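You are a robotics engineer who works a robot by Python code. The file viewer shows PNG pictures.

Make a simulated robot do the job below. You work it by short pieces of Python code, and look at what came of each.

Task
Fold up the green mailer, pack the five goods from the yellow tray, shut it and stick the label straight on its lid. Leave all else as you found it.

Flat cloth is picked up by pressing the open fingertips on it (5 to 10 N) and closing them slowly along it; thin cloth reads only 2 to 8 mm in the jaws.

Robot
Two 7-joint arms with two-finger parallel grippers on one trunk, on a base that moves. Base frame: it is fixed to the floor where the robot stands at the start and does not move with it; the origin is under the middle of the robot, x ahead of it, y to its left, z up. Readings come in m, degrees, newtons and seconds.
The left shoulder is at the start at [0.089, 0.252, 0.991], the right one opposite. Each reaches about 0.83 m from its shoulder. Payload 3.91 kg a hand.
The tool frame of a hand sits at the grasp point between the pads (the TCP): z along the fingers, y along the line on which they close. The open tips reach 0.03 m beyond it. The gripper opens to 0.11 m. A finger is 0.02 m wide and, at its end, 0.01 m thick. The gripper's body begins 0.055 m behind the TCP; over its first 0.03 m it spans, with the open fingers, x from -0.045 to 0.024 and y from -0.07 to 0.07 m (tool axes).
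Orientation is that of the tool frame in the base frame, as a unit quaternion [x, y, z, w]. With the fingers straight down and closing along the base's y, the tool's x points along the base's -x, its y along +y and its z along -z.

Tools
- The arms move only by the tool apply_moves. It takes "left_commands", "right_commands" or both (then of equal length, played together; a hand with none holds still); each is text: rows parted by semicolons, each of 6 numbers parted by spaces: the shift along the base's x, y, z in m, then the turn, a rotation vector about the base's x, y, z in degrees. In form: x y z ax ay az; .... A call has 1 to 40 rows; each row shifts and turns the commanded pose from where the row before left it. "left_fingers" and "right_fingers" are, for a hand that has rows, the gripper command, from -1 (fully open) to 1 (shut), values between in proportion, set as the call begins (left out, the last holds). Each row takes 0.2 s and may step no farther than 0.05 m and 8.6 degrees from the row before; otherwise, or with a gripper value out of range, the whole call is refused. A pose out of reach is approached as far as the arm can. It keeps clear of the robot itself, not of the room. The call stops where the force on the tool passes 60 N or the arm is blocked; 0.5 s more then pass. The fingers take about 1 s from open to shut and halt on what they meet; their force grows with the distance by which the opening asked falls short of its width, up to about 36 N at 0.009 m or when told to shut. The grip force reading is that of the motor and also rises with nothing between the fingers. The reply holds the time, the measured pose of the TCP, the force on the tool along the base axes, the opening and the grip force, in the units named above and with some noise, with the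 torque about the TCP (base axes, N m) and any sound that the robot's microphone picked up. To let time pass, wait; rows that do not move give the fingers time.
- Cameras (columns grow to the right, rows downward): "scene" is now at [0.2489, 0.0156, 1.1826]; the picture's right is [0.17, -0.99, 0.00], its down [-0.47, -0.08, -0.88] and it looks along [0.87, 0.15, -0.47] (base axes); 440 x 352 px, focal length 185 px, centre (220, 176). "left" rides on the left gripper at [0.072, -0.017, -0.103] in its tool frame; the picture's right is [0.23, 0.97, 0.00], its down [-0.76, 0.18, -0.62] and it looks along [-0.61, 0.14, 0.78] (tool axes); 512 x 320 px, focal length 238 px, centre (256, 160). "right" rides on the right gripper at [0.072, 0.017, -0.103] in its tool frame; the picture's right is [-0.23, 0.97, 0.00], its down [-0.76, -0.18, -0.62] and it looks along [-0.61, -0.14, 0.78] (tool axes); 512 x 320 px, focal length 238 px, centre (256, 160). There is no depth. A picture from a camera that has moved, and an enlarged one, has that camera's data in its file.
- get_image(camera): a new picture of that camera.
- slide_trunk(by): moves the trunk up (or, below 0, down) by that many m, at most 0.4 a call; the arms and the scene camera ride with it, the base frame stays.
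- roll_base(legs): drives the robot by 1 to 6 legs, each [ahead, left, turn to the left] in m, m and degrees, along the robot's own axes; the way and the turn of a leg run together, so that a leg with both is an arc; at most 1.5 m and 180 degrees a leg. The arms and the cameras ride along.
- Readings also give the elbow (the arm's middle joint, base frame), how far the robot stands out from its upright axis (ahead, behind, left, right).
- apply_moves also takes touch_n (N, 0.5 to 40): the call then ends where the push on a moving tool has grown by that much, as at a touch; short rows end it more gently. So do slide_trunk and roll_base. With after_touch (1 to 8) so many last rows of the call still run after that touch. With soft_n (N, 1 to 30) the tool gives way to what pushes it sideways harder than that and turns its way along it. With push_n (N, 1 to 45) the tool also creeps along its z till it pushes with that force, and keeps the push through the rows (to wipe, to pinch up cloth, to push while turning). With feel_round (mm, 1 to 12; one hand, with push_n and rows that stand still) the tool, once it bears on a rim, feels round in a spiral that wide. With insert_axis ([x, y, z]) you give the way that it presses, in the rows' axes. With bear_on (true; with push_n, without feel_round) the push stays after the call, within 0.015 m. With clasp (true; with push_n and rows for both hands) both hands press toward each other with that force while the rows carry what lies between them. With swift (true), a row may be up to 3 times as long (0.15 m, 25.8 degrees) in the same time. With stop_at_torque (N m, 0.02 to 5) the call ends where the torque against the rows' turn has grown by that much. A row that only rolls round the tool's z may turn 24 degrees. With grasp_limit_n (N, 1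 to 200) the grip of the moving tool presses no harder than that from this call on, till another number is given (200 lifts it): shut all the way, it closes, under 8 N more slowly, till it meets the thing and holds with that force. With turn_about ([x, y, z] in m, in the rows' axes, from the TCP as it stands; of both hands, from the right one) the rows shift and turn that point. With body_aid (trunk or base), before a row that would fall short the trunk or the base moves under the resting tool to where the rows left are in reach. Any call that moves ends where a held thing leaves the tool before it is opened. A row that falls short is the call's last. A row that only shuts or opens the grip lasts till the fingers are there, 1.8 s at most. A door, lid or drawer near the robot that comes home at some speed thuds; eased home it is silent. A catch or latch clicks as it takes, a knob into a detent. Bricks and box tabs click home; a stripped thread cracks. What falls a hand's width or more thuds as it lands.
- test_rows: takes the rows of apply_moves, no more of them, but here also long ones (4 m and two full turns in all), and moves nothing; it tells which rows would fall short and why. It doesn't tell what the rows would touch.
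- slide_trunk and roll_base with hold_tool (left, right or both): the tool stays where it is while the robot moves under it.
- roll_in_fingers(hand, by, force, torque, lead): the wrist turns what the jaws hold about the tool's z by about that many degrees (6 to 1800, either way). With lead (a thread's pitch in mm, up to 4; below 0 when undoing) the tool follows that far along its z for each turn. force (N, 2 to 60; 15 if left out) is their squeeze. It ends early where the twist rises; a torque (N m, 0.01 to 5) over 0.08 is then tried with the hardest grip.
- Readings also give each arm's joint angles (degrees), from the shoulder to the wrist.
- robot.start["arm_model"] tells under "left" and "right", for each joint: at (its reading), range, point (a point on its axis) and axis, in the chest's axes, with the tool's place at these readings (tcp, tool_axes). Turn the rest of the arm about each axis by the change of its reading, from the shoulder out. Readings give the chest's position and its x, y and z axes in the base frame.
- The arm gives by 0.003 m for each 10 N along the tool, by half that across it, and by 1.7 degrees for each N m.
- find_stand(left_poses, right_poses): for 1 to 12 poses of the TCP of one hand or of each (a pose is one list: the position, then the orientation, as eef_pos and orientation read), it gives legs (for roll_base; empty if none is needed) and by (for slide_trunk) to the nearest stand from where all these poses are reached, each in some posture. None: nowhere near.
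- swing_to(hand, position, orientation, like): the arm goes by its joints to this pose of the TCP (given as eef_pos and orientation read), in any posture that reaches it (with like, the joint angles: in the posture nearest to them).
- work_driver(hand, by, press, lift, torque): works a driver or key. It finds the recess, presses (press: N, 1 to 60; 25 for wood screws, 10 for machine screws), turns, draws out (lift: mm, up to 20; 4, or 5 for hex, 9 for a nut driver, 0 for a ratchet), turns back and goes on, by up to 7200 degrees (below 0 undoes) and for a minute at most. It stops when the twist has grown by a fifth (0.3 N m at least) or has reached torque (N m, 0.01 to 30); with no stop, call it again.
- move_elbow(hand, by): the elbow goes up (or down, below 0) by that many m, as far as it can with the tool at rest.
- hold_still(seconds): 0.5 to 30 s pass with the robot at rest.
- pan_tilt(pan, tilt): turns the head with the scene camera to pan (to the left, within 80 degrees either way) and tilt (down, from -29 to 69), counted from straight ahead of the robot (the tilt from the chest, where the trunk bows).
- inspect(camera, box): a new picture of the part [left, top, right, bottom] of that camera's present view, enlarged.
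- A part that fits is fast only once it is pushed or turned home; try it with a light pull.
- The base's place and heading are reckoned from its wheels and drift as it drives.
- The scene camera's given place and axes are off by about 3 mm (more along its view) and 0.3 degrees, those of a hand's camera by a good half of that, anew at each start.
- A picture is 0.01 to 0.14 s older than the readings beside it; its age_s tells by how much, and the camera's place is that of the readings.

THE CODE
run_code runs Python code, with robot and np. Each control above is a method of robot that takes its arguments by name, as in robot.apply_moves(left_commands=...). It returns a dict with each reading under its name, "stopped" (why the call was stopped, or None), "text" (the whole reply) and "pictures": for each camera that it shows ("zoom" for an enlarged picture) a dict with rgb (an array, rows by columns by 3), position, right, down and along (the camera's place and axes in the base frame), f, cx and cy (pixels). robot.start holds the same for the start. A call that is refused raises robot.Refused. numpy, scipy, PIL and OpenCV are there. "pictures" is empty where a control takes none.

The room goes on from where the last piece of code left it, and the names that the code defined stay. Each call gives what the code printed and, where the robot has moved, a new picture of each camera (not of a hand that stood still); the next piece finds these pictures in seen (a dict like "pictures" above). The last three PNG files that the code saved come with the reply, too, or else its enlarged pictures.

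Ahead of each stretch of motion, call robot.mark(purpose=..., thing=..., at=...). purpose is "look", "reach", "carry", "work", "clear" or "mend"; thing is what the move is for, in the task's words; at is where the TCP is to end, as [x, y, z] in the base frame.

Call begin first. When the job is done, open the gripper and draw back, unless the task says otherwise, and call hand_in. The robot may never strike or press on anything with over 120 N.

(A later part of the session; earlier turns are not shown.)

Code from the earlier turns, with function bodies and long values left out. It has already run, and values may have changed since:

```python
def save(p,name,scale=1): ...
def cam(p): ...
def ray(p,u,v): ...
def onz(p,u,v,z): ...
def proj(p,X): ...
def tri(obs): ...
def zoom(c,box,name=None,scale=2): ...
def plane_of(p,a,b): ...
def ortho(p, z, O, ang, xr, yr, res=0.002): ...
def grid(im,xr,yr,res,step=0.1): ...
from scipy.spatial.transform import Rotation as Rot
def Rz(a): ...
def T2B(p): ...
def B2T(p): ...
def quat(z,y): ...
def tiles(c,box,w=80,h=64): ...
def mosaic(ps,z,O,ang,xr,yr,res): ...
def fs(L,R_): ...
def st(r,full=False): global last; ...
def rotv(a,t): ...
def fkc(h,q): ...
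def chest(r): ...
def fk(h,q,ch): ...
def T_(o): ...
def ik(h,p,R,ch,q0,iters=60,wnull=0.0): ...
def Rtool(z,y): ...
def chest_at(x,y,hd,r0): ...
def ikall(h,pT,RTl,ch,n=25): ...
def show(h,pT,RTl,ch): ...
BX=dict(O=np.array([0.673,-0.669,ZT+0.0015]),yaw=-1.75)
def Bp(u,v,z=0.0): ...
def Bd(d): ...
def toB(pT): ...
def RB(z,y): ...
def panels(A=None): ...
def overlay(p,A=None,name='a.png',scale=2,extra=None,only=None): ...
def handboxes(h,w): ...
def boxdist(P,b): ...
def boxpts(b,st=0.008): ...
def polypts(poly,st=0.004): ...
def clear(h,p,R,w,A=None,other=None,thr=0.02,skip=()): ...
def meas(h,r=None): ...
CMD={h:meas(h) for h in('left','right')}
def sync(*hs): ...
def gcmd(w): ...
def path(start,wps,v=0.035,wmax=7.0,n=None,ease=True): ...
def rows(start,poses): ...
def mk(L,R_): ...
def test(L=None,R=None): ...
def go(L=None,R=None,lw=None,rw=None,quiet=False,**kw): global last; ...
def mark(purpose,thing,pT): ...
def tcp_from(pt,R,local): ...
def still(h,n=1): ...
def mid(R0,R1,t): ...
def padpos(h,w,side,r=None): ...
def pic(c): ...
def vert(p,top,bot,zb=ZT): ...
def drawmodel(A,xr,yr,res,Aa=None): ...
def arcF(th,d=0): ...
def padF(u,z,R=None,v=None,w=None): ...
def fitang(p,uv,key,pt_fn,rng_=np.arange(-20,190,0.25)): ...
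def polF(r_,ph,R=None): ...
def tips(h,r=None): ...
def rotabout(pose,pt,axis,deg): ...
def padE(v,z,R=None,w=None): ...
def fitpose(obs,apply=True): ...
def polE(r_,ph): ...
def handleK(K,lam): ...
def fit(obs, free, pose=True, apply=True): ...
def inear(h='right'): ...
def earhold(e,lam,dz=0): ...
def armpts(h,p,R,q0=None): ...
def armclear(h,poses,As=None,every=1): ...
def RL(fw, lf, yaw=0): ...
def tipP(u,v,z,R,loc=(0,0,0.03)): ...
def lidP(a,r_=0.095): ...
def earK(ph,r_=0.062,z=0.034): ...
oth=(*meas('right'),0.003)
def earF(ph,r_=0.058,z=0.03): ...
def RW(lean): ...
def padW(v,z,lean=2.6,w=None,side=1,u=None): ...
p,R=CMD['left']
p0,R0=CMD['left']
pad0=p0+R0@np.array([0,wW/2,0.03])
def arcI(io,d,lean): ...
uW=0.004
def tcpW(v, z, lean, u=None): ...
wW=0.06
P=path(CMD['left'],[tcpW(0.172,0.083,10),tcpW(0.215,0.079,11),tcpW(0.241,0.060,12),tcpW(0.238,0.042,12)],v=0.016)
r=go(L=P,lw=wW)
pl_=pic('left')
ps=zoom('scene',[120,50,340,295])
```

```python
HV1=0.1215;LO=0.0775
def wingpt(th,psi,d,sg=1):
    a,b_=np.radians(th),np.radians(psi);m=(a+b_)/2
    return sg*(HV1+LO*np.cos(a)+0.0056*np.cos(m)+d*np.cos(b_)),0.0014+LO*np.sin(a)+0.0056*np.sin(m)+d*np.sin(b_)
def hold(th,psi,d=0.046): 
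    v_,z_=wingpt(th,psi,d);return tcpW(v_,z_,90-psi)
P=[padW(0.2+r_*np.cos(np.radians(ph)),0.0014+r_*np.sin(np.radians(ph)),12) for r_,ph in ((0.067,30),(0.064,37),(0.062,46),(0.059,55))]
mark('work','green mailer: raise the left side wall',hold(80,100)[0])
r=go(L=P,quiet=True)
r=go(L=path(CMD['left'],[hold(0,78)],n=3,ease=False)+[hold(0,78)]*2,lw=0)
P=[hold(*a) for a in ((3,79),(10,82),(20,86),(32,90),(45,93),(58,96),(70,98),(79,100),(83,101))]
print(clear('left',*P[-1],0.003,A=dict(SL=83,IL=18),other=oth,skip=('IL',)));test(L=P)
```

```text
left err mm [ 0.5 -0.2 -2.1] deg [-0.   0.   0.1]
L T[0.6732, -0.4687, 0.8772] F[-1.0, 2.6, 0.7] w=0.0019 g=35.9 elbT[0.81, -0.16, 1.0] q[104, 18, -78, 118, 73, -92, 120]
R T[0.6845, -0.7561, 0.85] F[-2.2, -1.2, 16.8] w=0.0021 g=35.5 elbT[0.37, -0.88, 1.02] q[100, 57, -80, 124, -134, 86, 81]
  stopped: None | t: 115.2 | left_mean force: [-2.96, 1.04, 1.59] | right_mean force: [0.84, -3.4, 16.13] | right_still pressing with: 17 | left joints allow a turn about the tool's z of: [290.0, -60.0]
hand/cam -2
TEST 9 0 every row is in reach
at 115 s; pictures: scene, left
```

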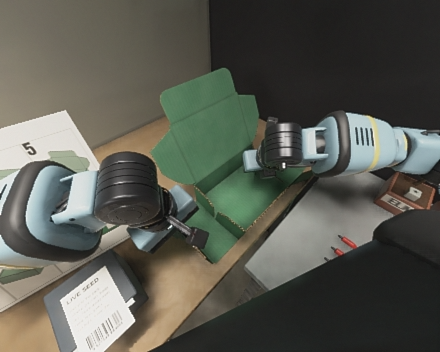

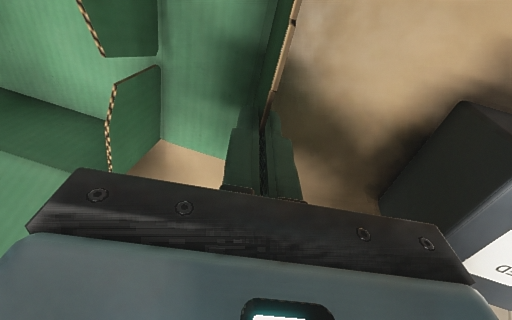

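```python
oth=(*meas('right'),0.003)
P=[hold(*a) for a in ((3,79),(10,81),(20,83),(32,85),(45,87),(58,89),(70,90),(79,90.5),(84,91))]
print(clear('left',*P[-1],0.003,A=dict(SL=83,IL=8),other=oth,skip=('IL',)))
r=go(L=P+[P[-1]]*2)
pl_=pic('left');ps=zoom('scene',[120,50,340,295]);pr=pic('right')
overlay(pl_,dict(SL=84,IL=7),name='a.png');overlay(ps,dict(SL=84,IL=7),name='b.png');overlay(pr,dict(SL=84,IL=7),name='c.png')
```

```text
hand/cam 20
  left err mm [ 0.8 -1.1 -3.2] deg [-0.3  0.2  0.4]
L T[0.6725, -0.5603, 0.9569] F[-0.6, 1.9, -1.3] w=0.0019 g=36.5 elbT[0.77, -0.27, 1.1] q[122, -3, -82, 88, 92, -99, 114]
R T[0.6845, -0.7561, 0.85] F[-1.2, -2.1, 16.9] w=0.0021 g=36.4 elbT[0.36, -0.88, 1.02] q[100, 57, -80, 124, -134, 86, 81]
  stopped: None | t: 117.5 | left_mean force: [-2.29, 0.02, -1.11] | right_mean force: [0.53, -3.46, 17.05] | right_still pressing with: 17 | left joints allow a turn about the tool's z of: [280.0, -60.0]
at 118 s; pictures: scene, left, a.png, b.png, c.png
```

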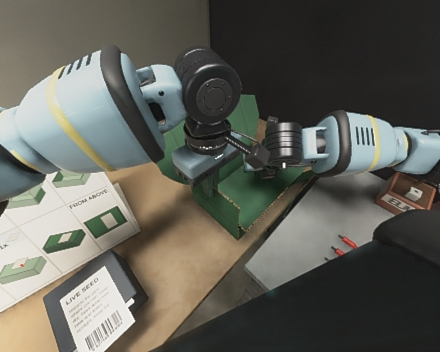

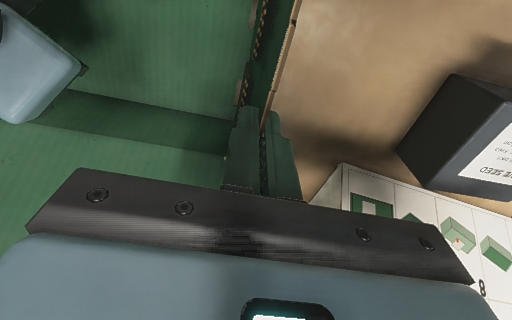

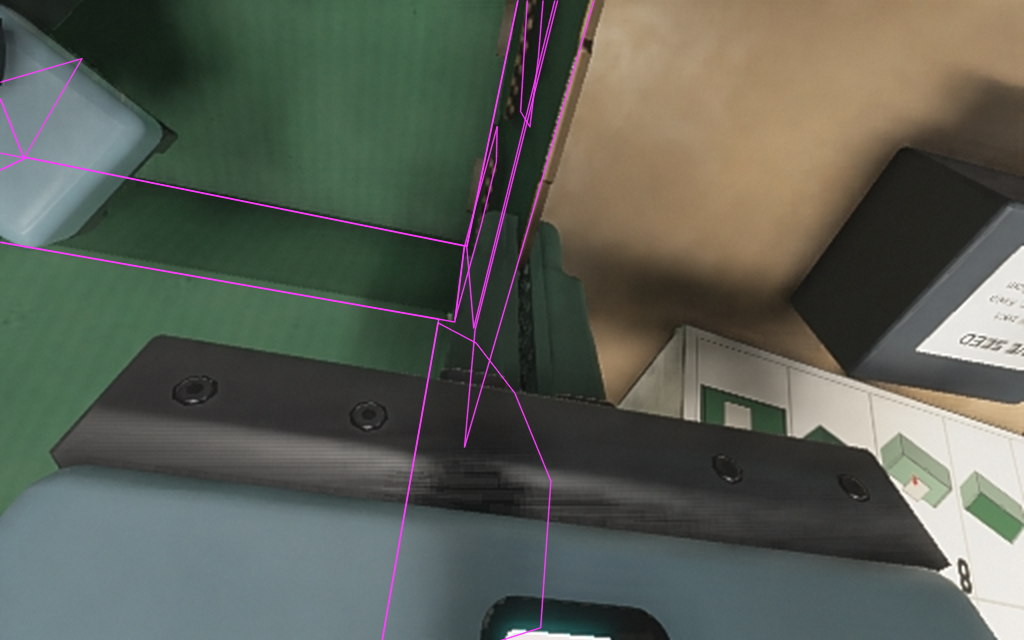

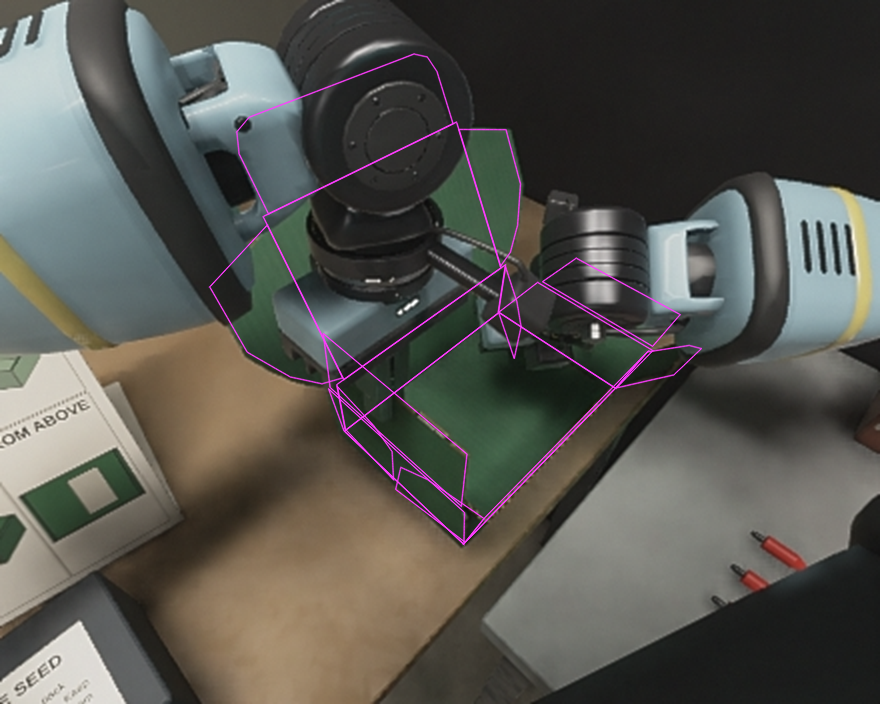

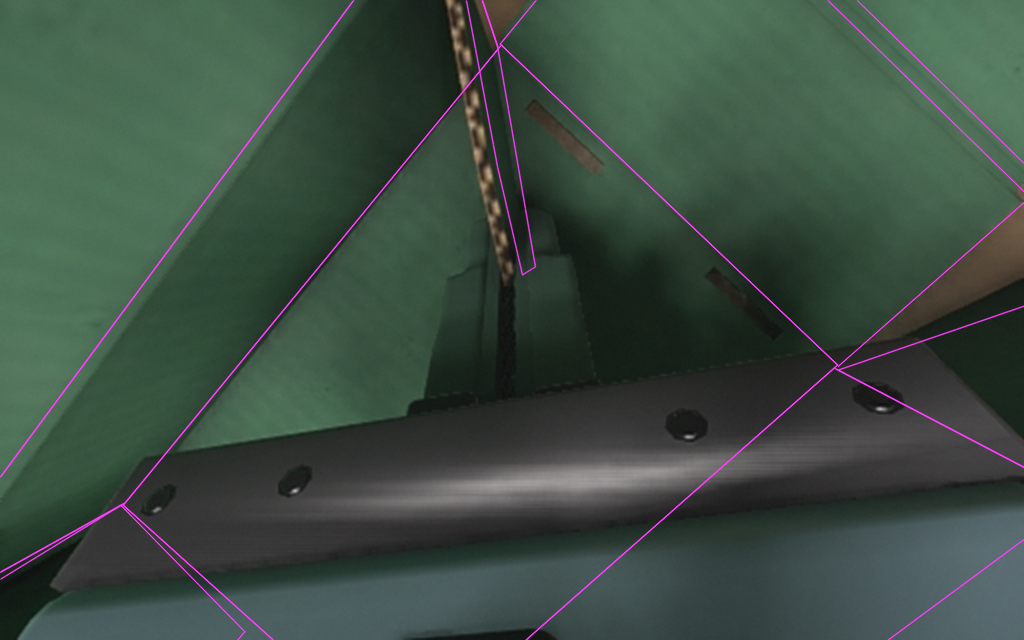

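```python
sync('left');wW=0.075;uW=0.0
def backW(v,z,lean,w=None):   # back of the inner fingertip
    R=RW(lean);return (tcp_from(Bp(uW,v,z),R,(0,-((wW if w is None else w)/2+0.007),0.028)),R)
P=path(CMD['left'],[tcpW(0.14,0.13,1),tcpW(0.18,0.138,7),backW(0.215,0.146,17),backW(0.232,0.125,22),backW(0.215,0.088,24)],v=0.024)
for i,ps_ in enumerate(P): print(i,clear('left',*ps_,wW,A=dict(SL=40,IL=28),other=oth,thr=0.012),end=' ; ')
test(L=P);armclear('left',P,every=4)
mark('reach','green mailer: outside of the left inner wall',P[-4][0])
r=go(L=P[:-3],lw=wW)
pl_=pic('left');ps=zoom('scene',[120,50,340,295])
overlay(pl_,dict(SL=40,IL=28),name='a.png');overlay(ps,dict(SL=40,IL=28),name='b.png')
```

```text
0 hand/cam 35 ; 1 IL/f+ 12 ; 2  ; 3  ; 4  ; 5  ; 6  ; 7  ; 8  ; 9  ; 10 IL/F- 10 ; TEST 11 0 every row is in reach
   arm 0 e0 elb [ 0.78 -0.26  1.1 ] [122   0 -81  94  92 -98 117] {}
   arm 4 e0 elb [ 0.81 -0.16  1.08] [119  18 -76 119  89 -93 123] {}
   arm 8 e0 elb [ 0.81 -0.07  1.04] [110  34 -76 136  78 -83 123] {}
   arm 10 e0 elb [ 0.81 -0.07  1.02] [106  32 -80 134  70 -80 122] {}
  left err mm [-0.5 -0.8  1.9] deg [ 0.1 -0.1 -0.2]
L T[0.6688, -0.4087, 0.948] F[0.3, 0.5, -0.1] w=0.0754 g=0.0 elbT[0.82, -0.08, 1.06] q[113, 31, -74, 134, 83, -86, 123]
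R T[0.6845, -0.7561, 0.8499] F[-2.0, -1.4, 16.4] w=0.0021 g=35.9 elbT[0.36, -0.88, 1.02] q[100, 57, -80, 124, -134, 86, 81]
  stopped: None | t: 119.6 | right_still pressing with: 17 | left joints allow a turn about the tool's z of: [290.0, -50.0]
at 120 s; pictures: scene, left, a.png, b.png
```

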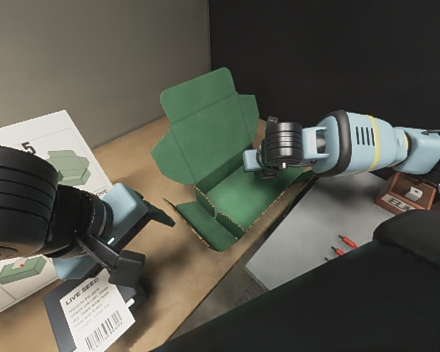

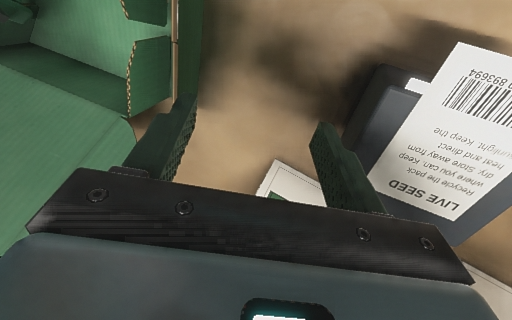

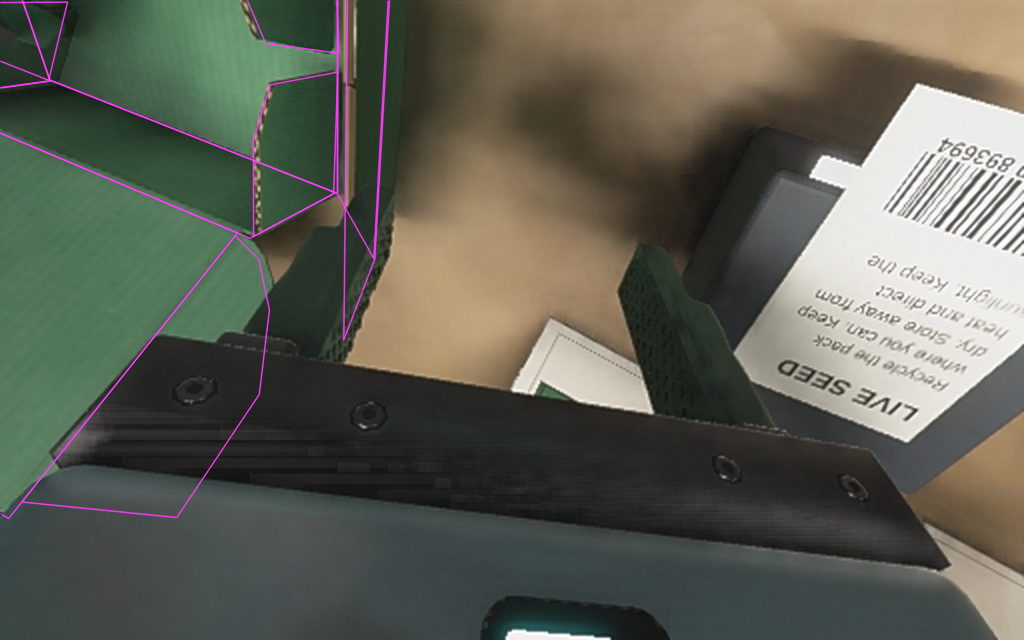

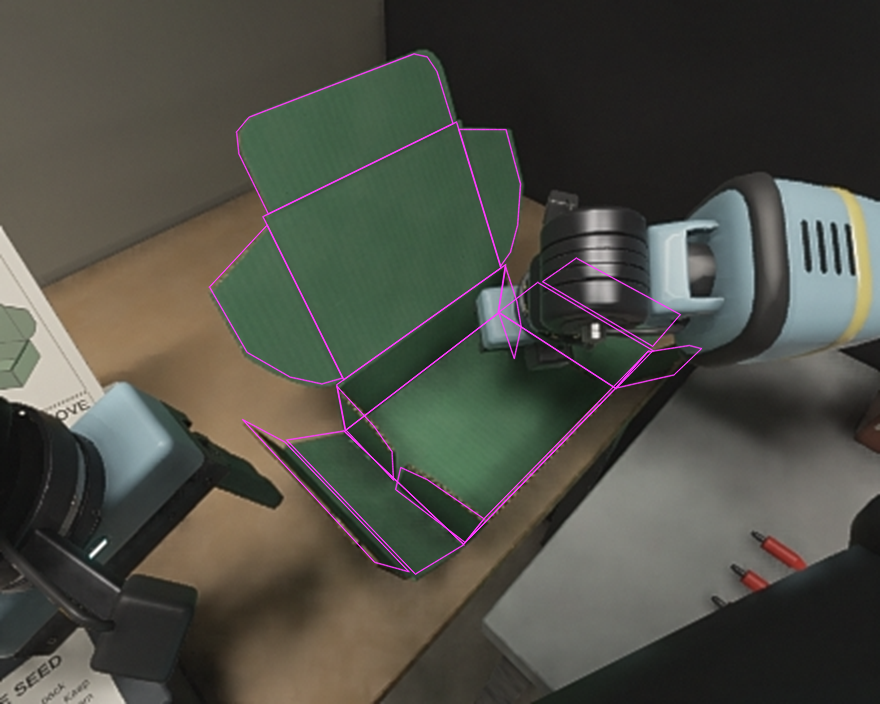

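```python
def pushW(th,psi,d,lean):
    v_,z_=wingpt(th,psi,d);b_=np.radians(psi);return backW(v_+0.002*np.sin(b_),z_-0.002*np.cos(b_),lean)
PA=path(CMD['left'],[backW(0.226,0.112,23),backW(0.208,0.084,24)],v=0.018)
spec=[(37,72,.03,24),(46,90,.03,23),(58,106,.031,22),(71,121,.032,21),(83,135,.033,20),(89,147,.035,19),(90.5,160,.038,17),(90.5,173,.042,16),(90.5,183,.046,15)]
PB=[pushW(*a) for a in spec]
for a,ps_ in zip(spec,PB): print(a[:2],clear('left',*ps_,wW,A=dict(SL=a[0],IL=a[1]-a[0]),other=oth,thr=0.012))
test(L=PA+PB)
mark('work','green mailer: roll the left side wall over the ears',PB[-1][0])
r=go(L=PA+PB+[PB[-1]]*2)
pl_=pic('left');ps=zoom('scene',[160,140,310,270]);pr=pic('right')
overlay(pl_,dict(SL=89,IL=96),name='a.png');overlay(ps,dict(SL=89,IL=96),name='b.png')
```

```text
(37, 72) IL/F- -3
(46, 90) IL/f- -0
(58, 106) IL/f- 0
(71, 121) IL/f- 0
(83, 135) IL/f- 0
(89, 147) IL/f- 0
(90.5, 160) IL/f- 1, hand/cam 44
(90.5, 173) IL/f- -0, hand/cam 38
(90.5, 183) IL/f- -1, hand/cam 33
TEST 13 0 every row is in reach
  left err mm [-0.6 -1.   3.1] deg [-0.2 -0.1 -0.2]
L T[0.6671, -0.5677, 0.901] F[0.2, 1.2, 2.2] w=0.0753 g=0.1 elbT[0.79, -0.24, 1.04] q[112, 4, -82, 101, 76, -85, 117]
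R T[0.6839, -0.7543, 0.85] F[-1.3, -3.3, 16.1] w=0.0021 g=36.3 elbT[0.37, -0.89, 1.02] q[99, 57, -80, 124, -134, 85, 81]
  stopped: None | t: 122.7 | left_mean force: [-1.24, 0.92, 2.27] | right_mean force: [1.4, -2.79, 16.78] | right_still pressing with: 17 | left joints allow a turn about the tool's z of: [290.0, -70.0]
at 123 s; pictures: scene, left, a.png, b.png
```

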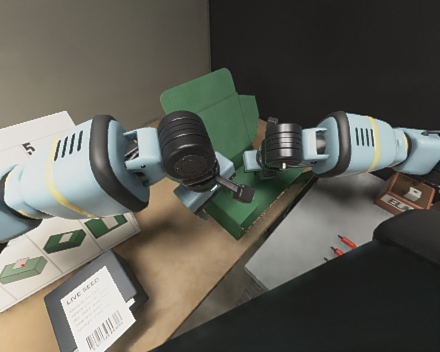

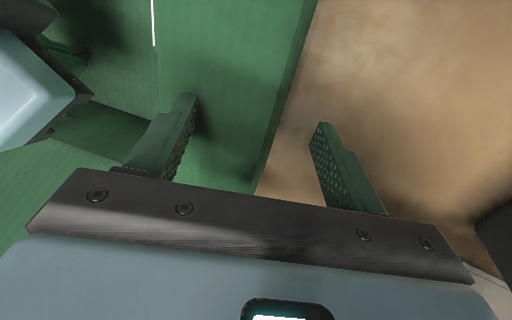

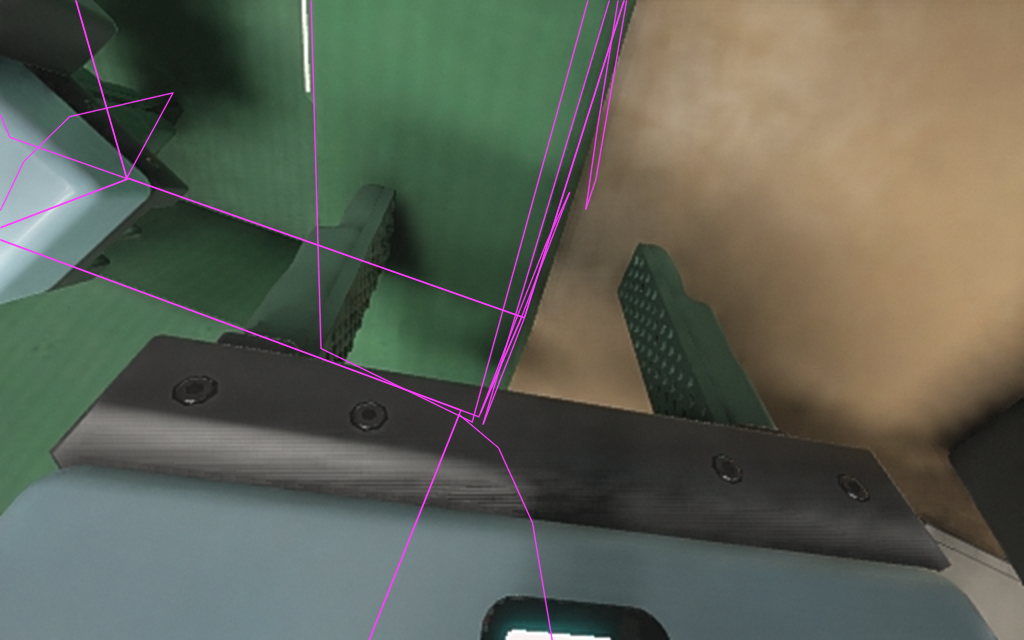

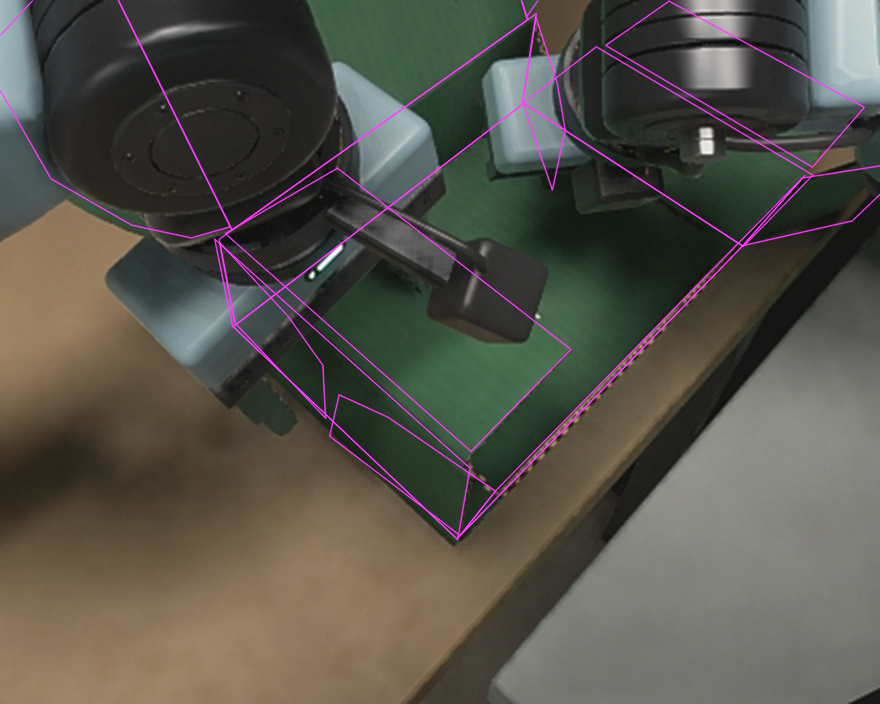

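```python
sync('left');print(np.round(padpos('left',wW,-1),4),np.round(padpos('left',wW,1),4))
mark('work','green mailer: roll the left inner wall down',padW(0.125,0.02,0,w=0.01)[0])
r=go(L=path(CMD['left'],[padW(0.1275,0.036,12,w=0.052)],n=4,ease=False),lw=0.052)
r=go(L=path(CMD['left'],[padW(0.1265,0.022,7,w=0.031)],n=4,ease=False),lw=0.031)
print(np.round(padpos('left',0.031,-1),4),np.round(padpos('left',0.031,1),4))
pl_=pic('left');ps=zoom('scene',[160,140,310,270])
overlay(pl_,dict(SL=89,IL=160),name='a.png');overlay(ps,dict(SL=89,IL=160),name='b.png')
```

```text
[-0.0006  0.0759  0.0819] [-0.0004  0.1483  0.0622]
  left err mm [ 0.  -1.1 -1.1] deg [-0.3 -0.  -0.3]
L T[0.6675, -0.5804, 0.8697] F[0.6, -1.5, 2.3] w=0.0527 g=1.3 elbT[0.78, -0.25, 1.03] q[110, 1, -85, 95, 74, -85, 115]
R T[0.6836, -0.7545, 0.8499] F[-0.8, -2.8, 16.6] w=0.0021 g=36.2 elbT[0.36, -0.89, 1.02] q[99, 58, -80, 125, -134, 85, 81]
  stopped: None | t: 123.9 | right_still pressing with: 17 | left joints allow a turn about the tool's z of: [290.0, -70.0]
  left err mm [-0.2 -2.7  9.1] deg [-1.8 -0.1  0.1]
L T[0.6674, -0.5756, 0.8628] F[0.6, -9.9, 24.9] w=0.0355 g=18.0 elbT[0.78, -0.26, 1.02] q[110, 0, -86, 93, 76, -87, 115]
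R T[0.6836, -0.7541, 0.8498] F[-2.1, -1.8, 18.3] w=0.0021 g=36.0 elbT[0.36, -0.89, 1.02] q[99, 57, -80, 124, -134, 85, 81]
  stopped: None | t: 125.5 | right_still pressing with: 17 | left joints allow a turn about the tool's z of: [280.0, -60.0]
[-0.0001  0.0922  0.0355] [-1.000e-04  1.228e-01  3.080e-02]
at 126 s; pictures: scene, left, a.png, b.png
```

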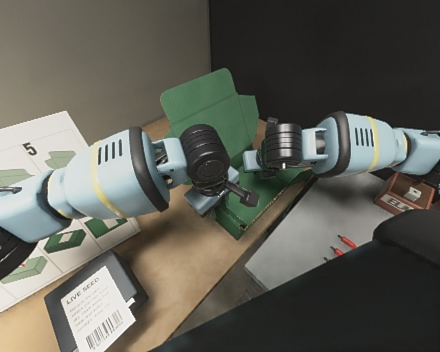

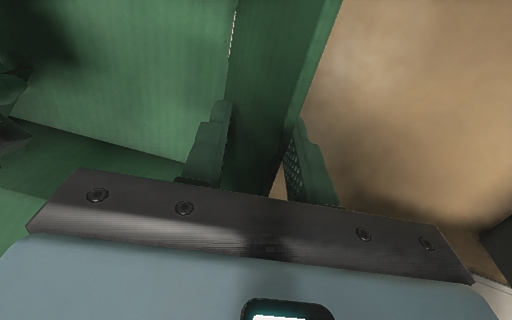

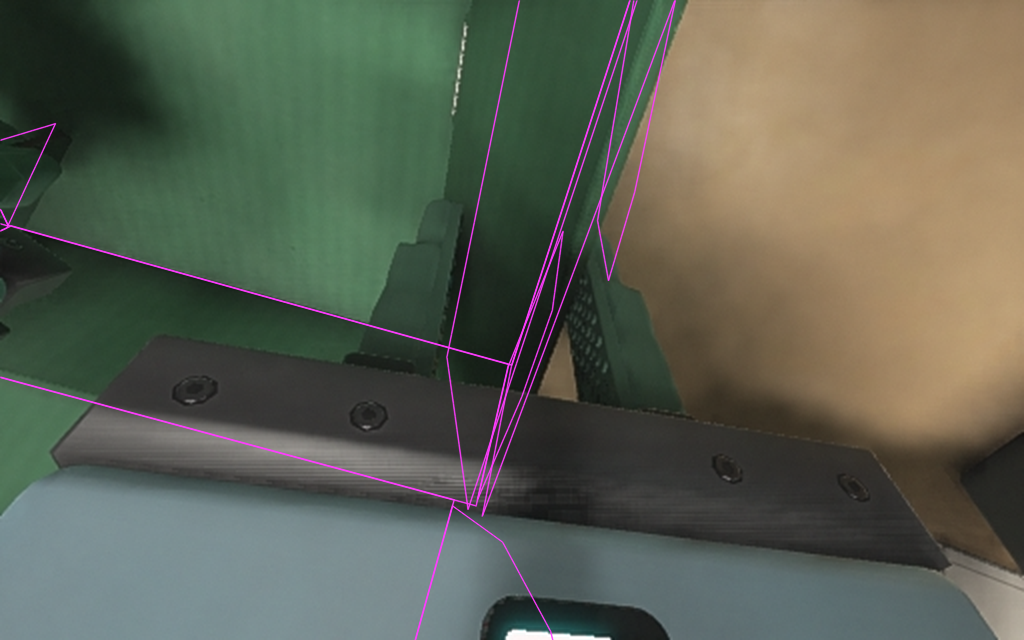

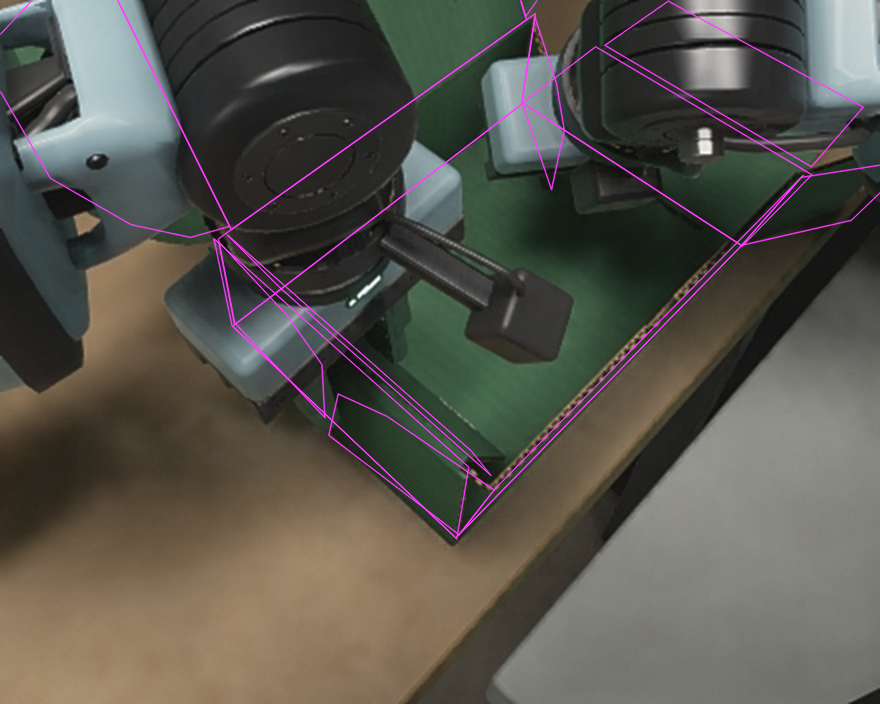

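```python
z1=zoom('scene',[220,205,270,245],'a.png');z2=zoom('left',[200,0,360,100],'b.png');z3=zoom('right',[0,100,160,300],'c.png')
```

```text
at 128 s; pictures: a.png, b.png, c.png
```

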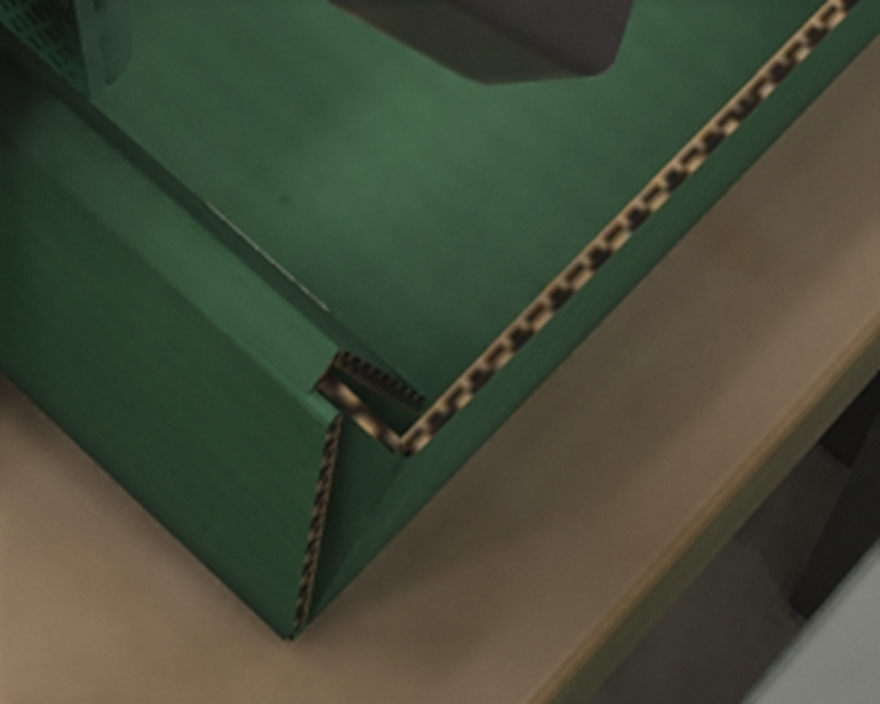

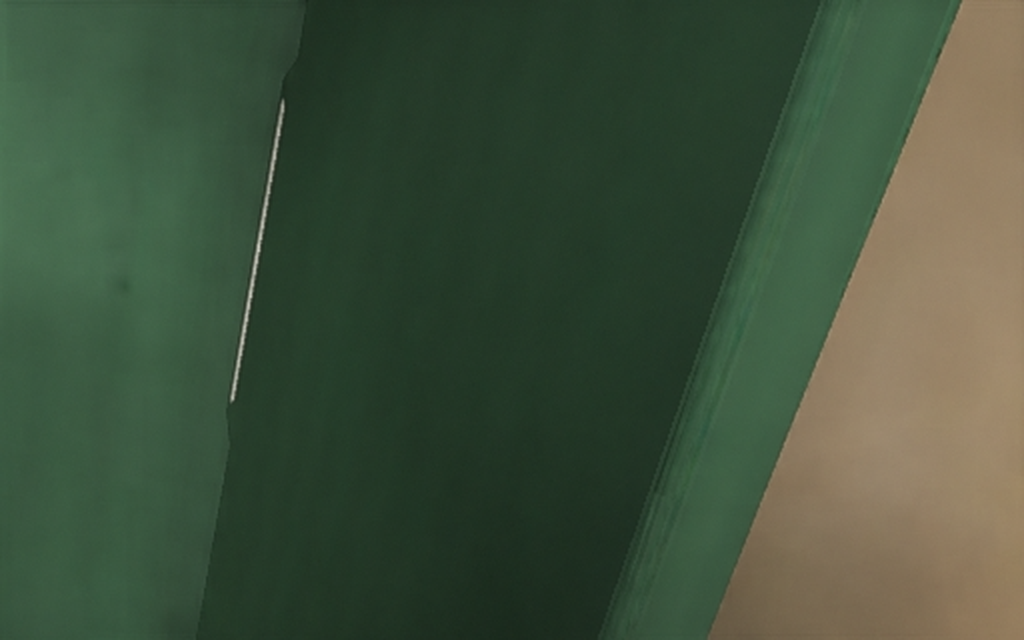

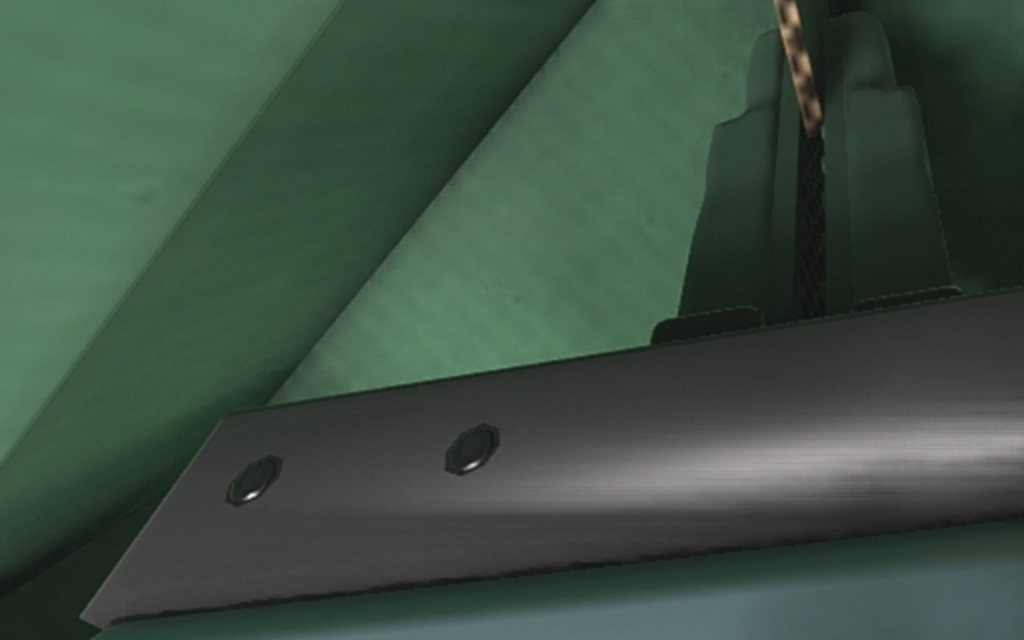

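```python
r=robot.hold_still(seconds=0.5);st(r);print(r['left_ft_torque'],B2T(r['left_ft_torque']))
w=r['left_gripper_width'];print(np.round(padpos('left',w,-1),4),np.round(padpos('left',w,1),4))
def onplane(p,uv,axis,val):
    o,d=ray(p,*uv);o=toB(B2T(o));d=Rz(BX['yaw']).T@B2T(d);return np.round(o+d*(val-o[axis])/d[axis],4)
print('outer wall foot',onplane(z1,(290/2,640/2),0,-0.0805),'top',onplane(z1,(338/2,415/2),0,-0.0805))
print('strip',onplane(z1,(312/2,392/2),0,-0.077),onplane(z1,(338/2,352/2),0,-0.077),'inner end',onplane(z1,(425/2,405/2),0,-0.074))
print('front wall corner',onplane(z1,(402/2,448/2),1,0.119))
print('tab ends',onplane(z2,(283/2,100/2),0,-0.054),onplane(z2,(232/2,402/2),0,-0.030))
```

```text
L T[0.669, -0.5733, 0.8517] F[0.4, -3.3, 0.2] w=0.0316 g=2.1 elbT[0.77, -0.26, 1.02] q[109, 0, -86, 92, 76, -88, 114]
R T[0.6824, -0.7535, 0.8501] F[-3.0, 0.9, 16.8] w=0.0021 g=36.2 elbT[0.36, -0.89, 1.02] q[99, 57, -80, 124, -134, 85, 81]
  stopped: None | t: 128.1 | left_mean force: [3.73, -2.01, -0.25] | right_mean force: [-2.19, -1.98, 16.71] | right_still pressing with: 17
[-0.08, -0.08, 0.0] [-0.11203604  0.01574564  0.        ]
[0.0014 0.095  0.0239] [0.0013 0.1263 0.02  ]
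outer wall foot [-0.0805  0.1268  0.002 ] top [-0.0805  0.1252  0.0731]
strip [-0.077   0.1264  0.0761] [-0.077   0.1222  0.081 ] inner end [-0.074   0.0926  0.0157]
front wall corner [-0.0867  0.119   0.0637]
tab ends [-0.054   0.0932  0.0235] [-0.03    0.0927  0.0188]
at 128 s; pictures: scene, left
```

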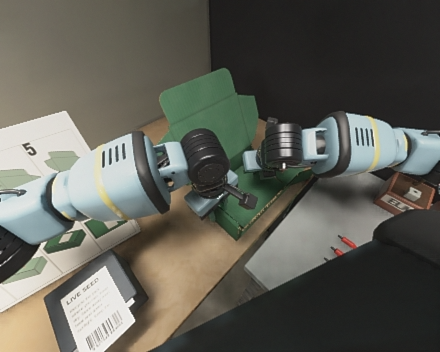

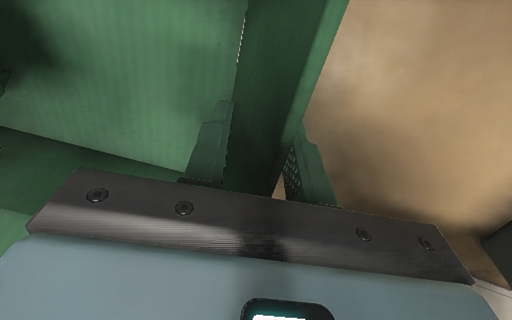

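```python
sync('left')
mark('work','green mailer: press the left inner wall against the ears',tcpW(0.12,0.02,0)[0])
r=go(L=path(CMD['left'],[padW(0.1268,0.021,2,w=0.018)],n=3,ease=False)+[padW(0.1268,0.021,2,w=0.018)],lw=0.018)
w=r['left_gripper_width'];print(np.round(padpos('left',w,-1),4),np.round(padpos('left',w,1),4))
r=go(L=path(CMD['left'],[tcpW(0.1208,0.021,0)],n=2,ease=False)+[tcpW(0.1208,0.021,0)]*2,lw=0.004)
w=r['left_gripper_width'];print(np.round(padpos('left',w,-1),4),np.round(padpos('left',w,1),4))
z1=zoom('scene',[220,205,270,245],'a.png');z2=zoom('left',[180,0,380,125],'b.png')
```

```text
left err mm [-1.5 -0.4 -0.9] deg [ 0.1 -0.3 -0. ]
L T[0.6662, -0.5692, 0.8504] F[1.4, -4.8, -1.6] w=0.0183 g=2.0 elbT[0.77, -0.27, 1.03] q[110, -3, -87, 89, 78, -92, 114]
R T[0.6823, -0.7536, 0.8501] F[-2.7, 0.4, 17.3] w=0.0021 g=35.7 elbT[0.36, -0.89, 1.02] q[99, 57, -80, 124, -134, 85, 80]
  stopped: None | t: 129.1 | right_still pressing with: 17 | left joints allow a turn about the tool's z of: [280.0, -70.0]
[-0.0013  0.1083  0.0207] [-0.0013  0.1266  0.0201]
  left err mm [ 0.7  0.7 -0.3] deg [ 0.1 -0.3  0.2]
L T[0.6684, -0.5661, 0.8507] F[1.3, -2.5, 0.0] w=0.0084 g=22.2 elbT[0.77, -0.28, 1.04] q[111, -3, -88, 88, 80, -92, 114]
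R T[0.6825, -0.7535, 0.8501] F[-2.9, 0.4, 18.2] w=0.0021 g=35.6 elbT[0.36, -0.89, 1.02] q[100, 57, -80, 124, -134, 85, 80]
  stopped: None | t: 130.2 | left_mean force: [3.66, -1.29, -0.14] | right_mean force: [-2.56, -2.26, 17.89] | right_still pressing with: 17 | left joints allow a turn about the tool's z of: [280.0, -60.0]
[0.0009 0.1174 0.0207] [0.0009 0.1258 0.0207]
at 130 s; pictures: scene, left, a.png, b.png
```

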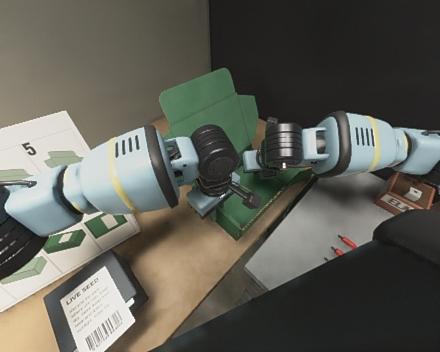

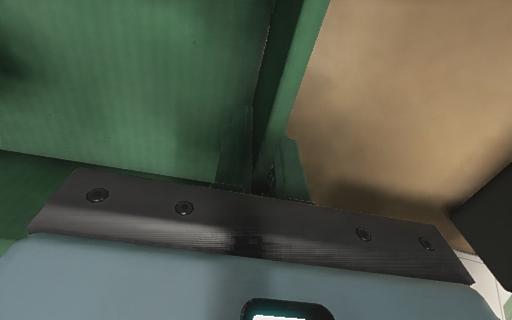

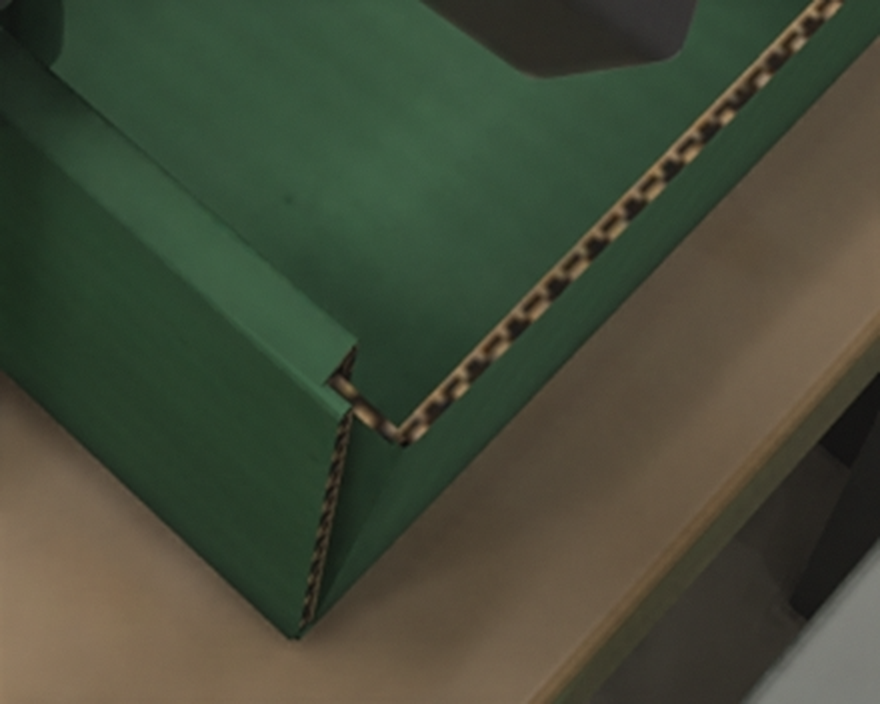

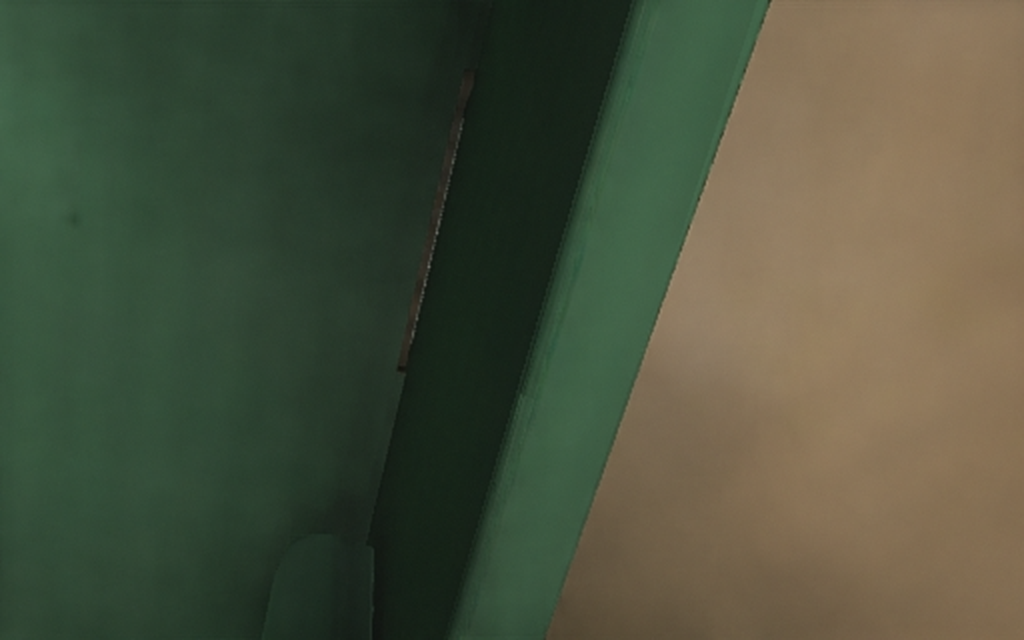

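```python
sync('left')
mark('work','green mailer: press the left tabs into their slots',CMD['left'][0]-[0,0,0.004])
r=go(L=still('left',8),push_n=36)
z1=zoom('scene',[220,205,270,245],'a.png');z2=zoom('left',[180,0,380,125],'b.png')
```

```text
left err mm [ -2.2  -0.6 -11.2] deg [ 0.1  0.1 -0.1]
L T[0.6662, -0.5668, 0.8395] F[0.5, 0.5, 28.0] w=0.0087 g=23.5 elbT[0.77, -0.28, 1.03] q[110, -4, -89, 88, 79, -92, 114]
R T[0.6823, -0.7535, 0.8499] F[-1.5, -1.4, 15.3] w=0.0021 g=36.0 elbT[0.36, -0.89, 1.02] q[99, 57, -80, 124, -134, 85, 80]
  stopped: None | t: 132.2 | left_mean force: [0.47, 1.73, 23.32] | right_mean force: [0.14, -1.64, 16.09] | right_still pressing with: 17 | left joints allow a turn about the tool's z of: [280.0, -60.0]
at 132 s; pictures: scene, left, a.png, b.png
```

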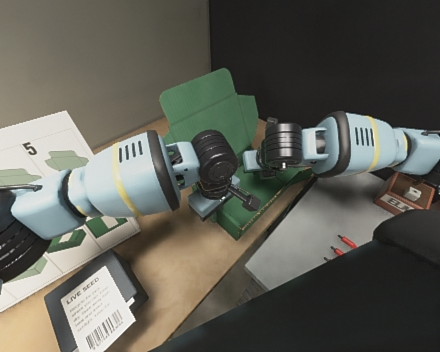

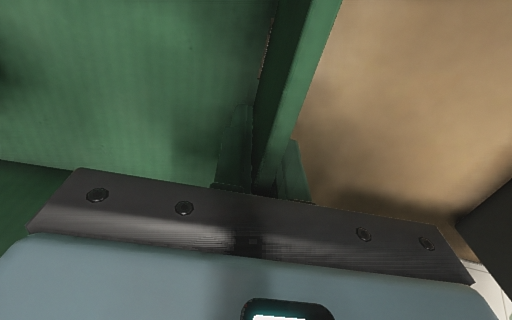

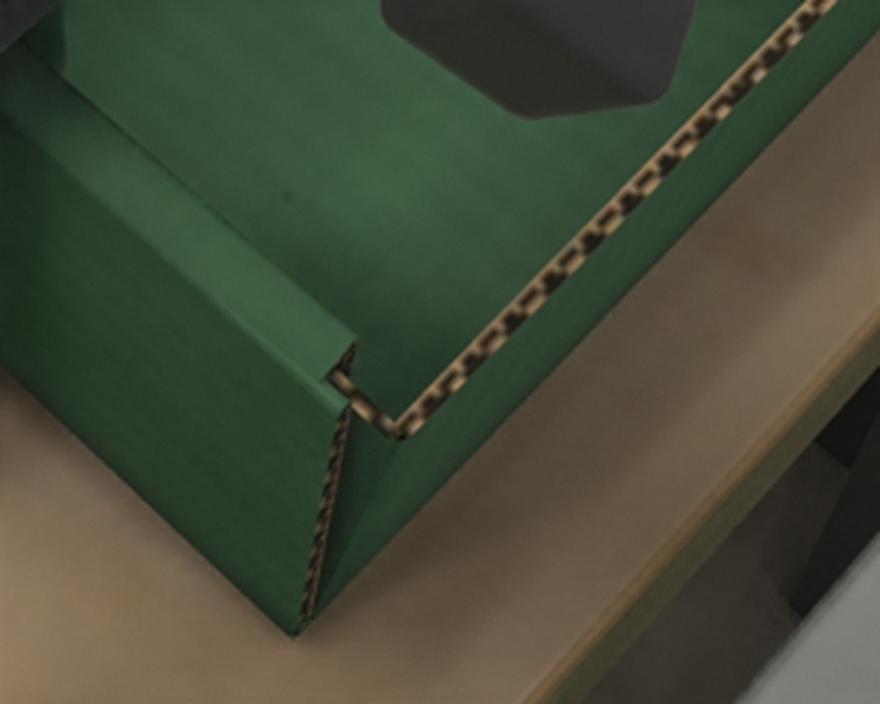

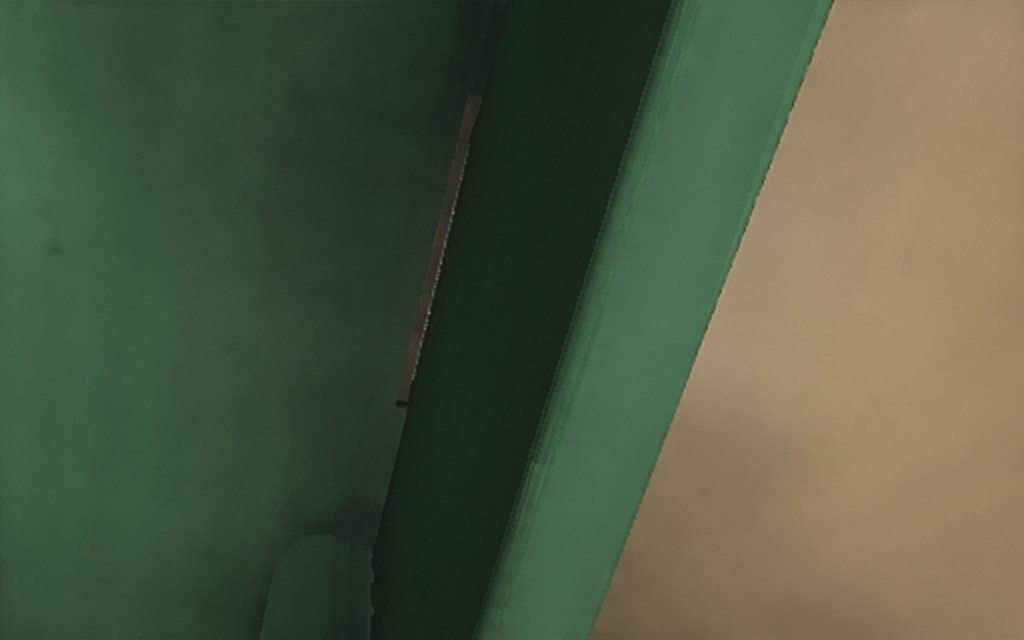

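```python
sync('left');p,R=CMD['left']
r=go(L=[(p+[0,0,0.006],R),(p+[0,0,0.0115],R)],quiet=True);print(r['left_contact_force'],[l for l in r['text'].split('\n') if 'sound' in l or 'click' in l])
r=go(L=still('left',3),lw=0.0105)
z2=zoom('left',[220,0,316,60],'a.png');z1=zoom('scene',[220,205,270,245],'b.png')
```

```text
[4.1, -1.7, 4.1] []
  left err mm [-0.  -0.1 -0.1] deg [-0.1 -0.1  0.2]
L T[0.6662, -0.5669, 0.8391] F[-1.6, -1.3, -1.1] w=0.0103 g=1.6 elbT[0.77, -0.27, 1.03] q[110, -3, -89, 88, 79, -92, 114]
R T[0.6824, -0.7535, 0.8499] F[-2.6, 1.0, 16.4] w=0.0021 g=36.0 elbT[0.36, -0.89, 1.02] q[99, 57, -80, 124, -134, 85, 80]
  stopped: None | t: 134.0 | left_mean force: [0.9, -1.23, 0.33] | right_mean force: [-1.89, -2.11, 16.54] | right_still pressing with: 17 | left joints allow a turn about the tool's z of: [280.0, -60.0]
at 134 s; pictures: scene, a.png, b.png
```

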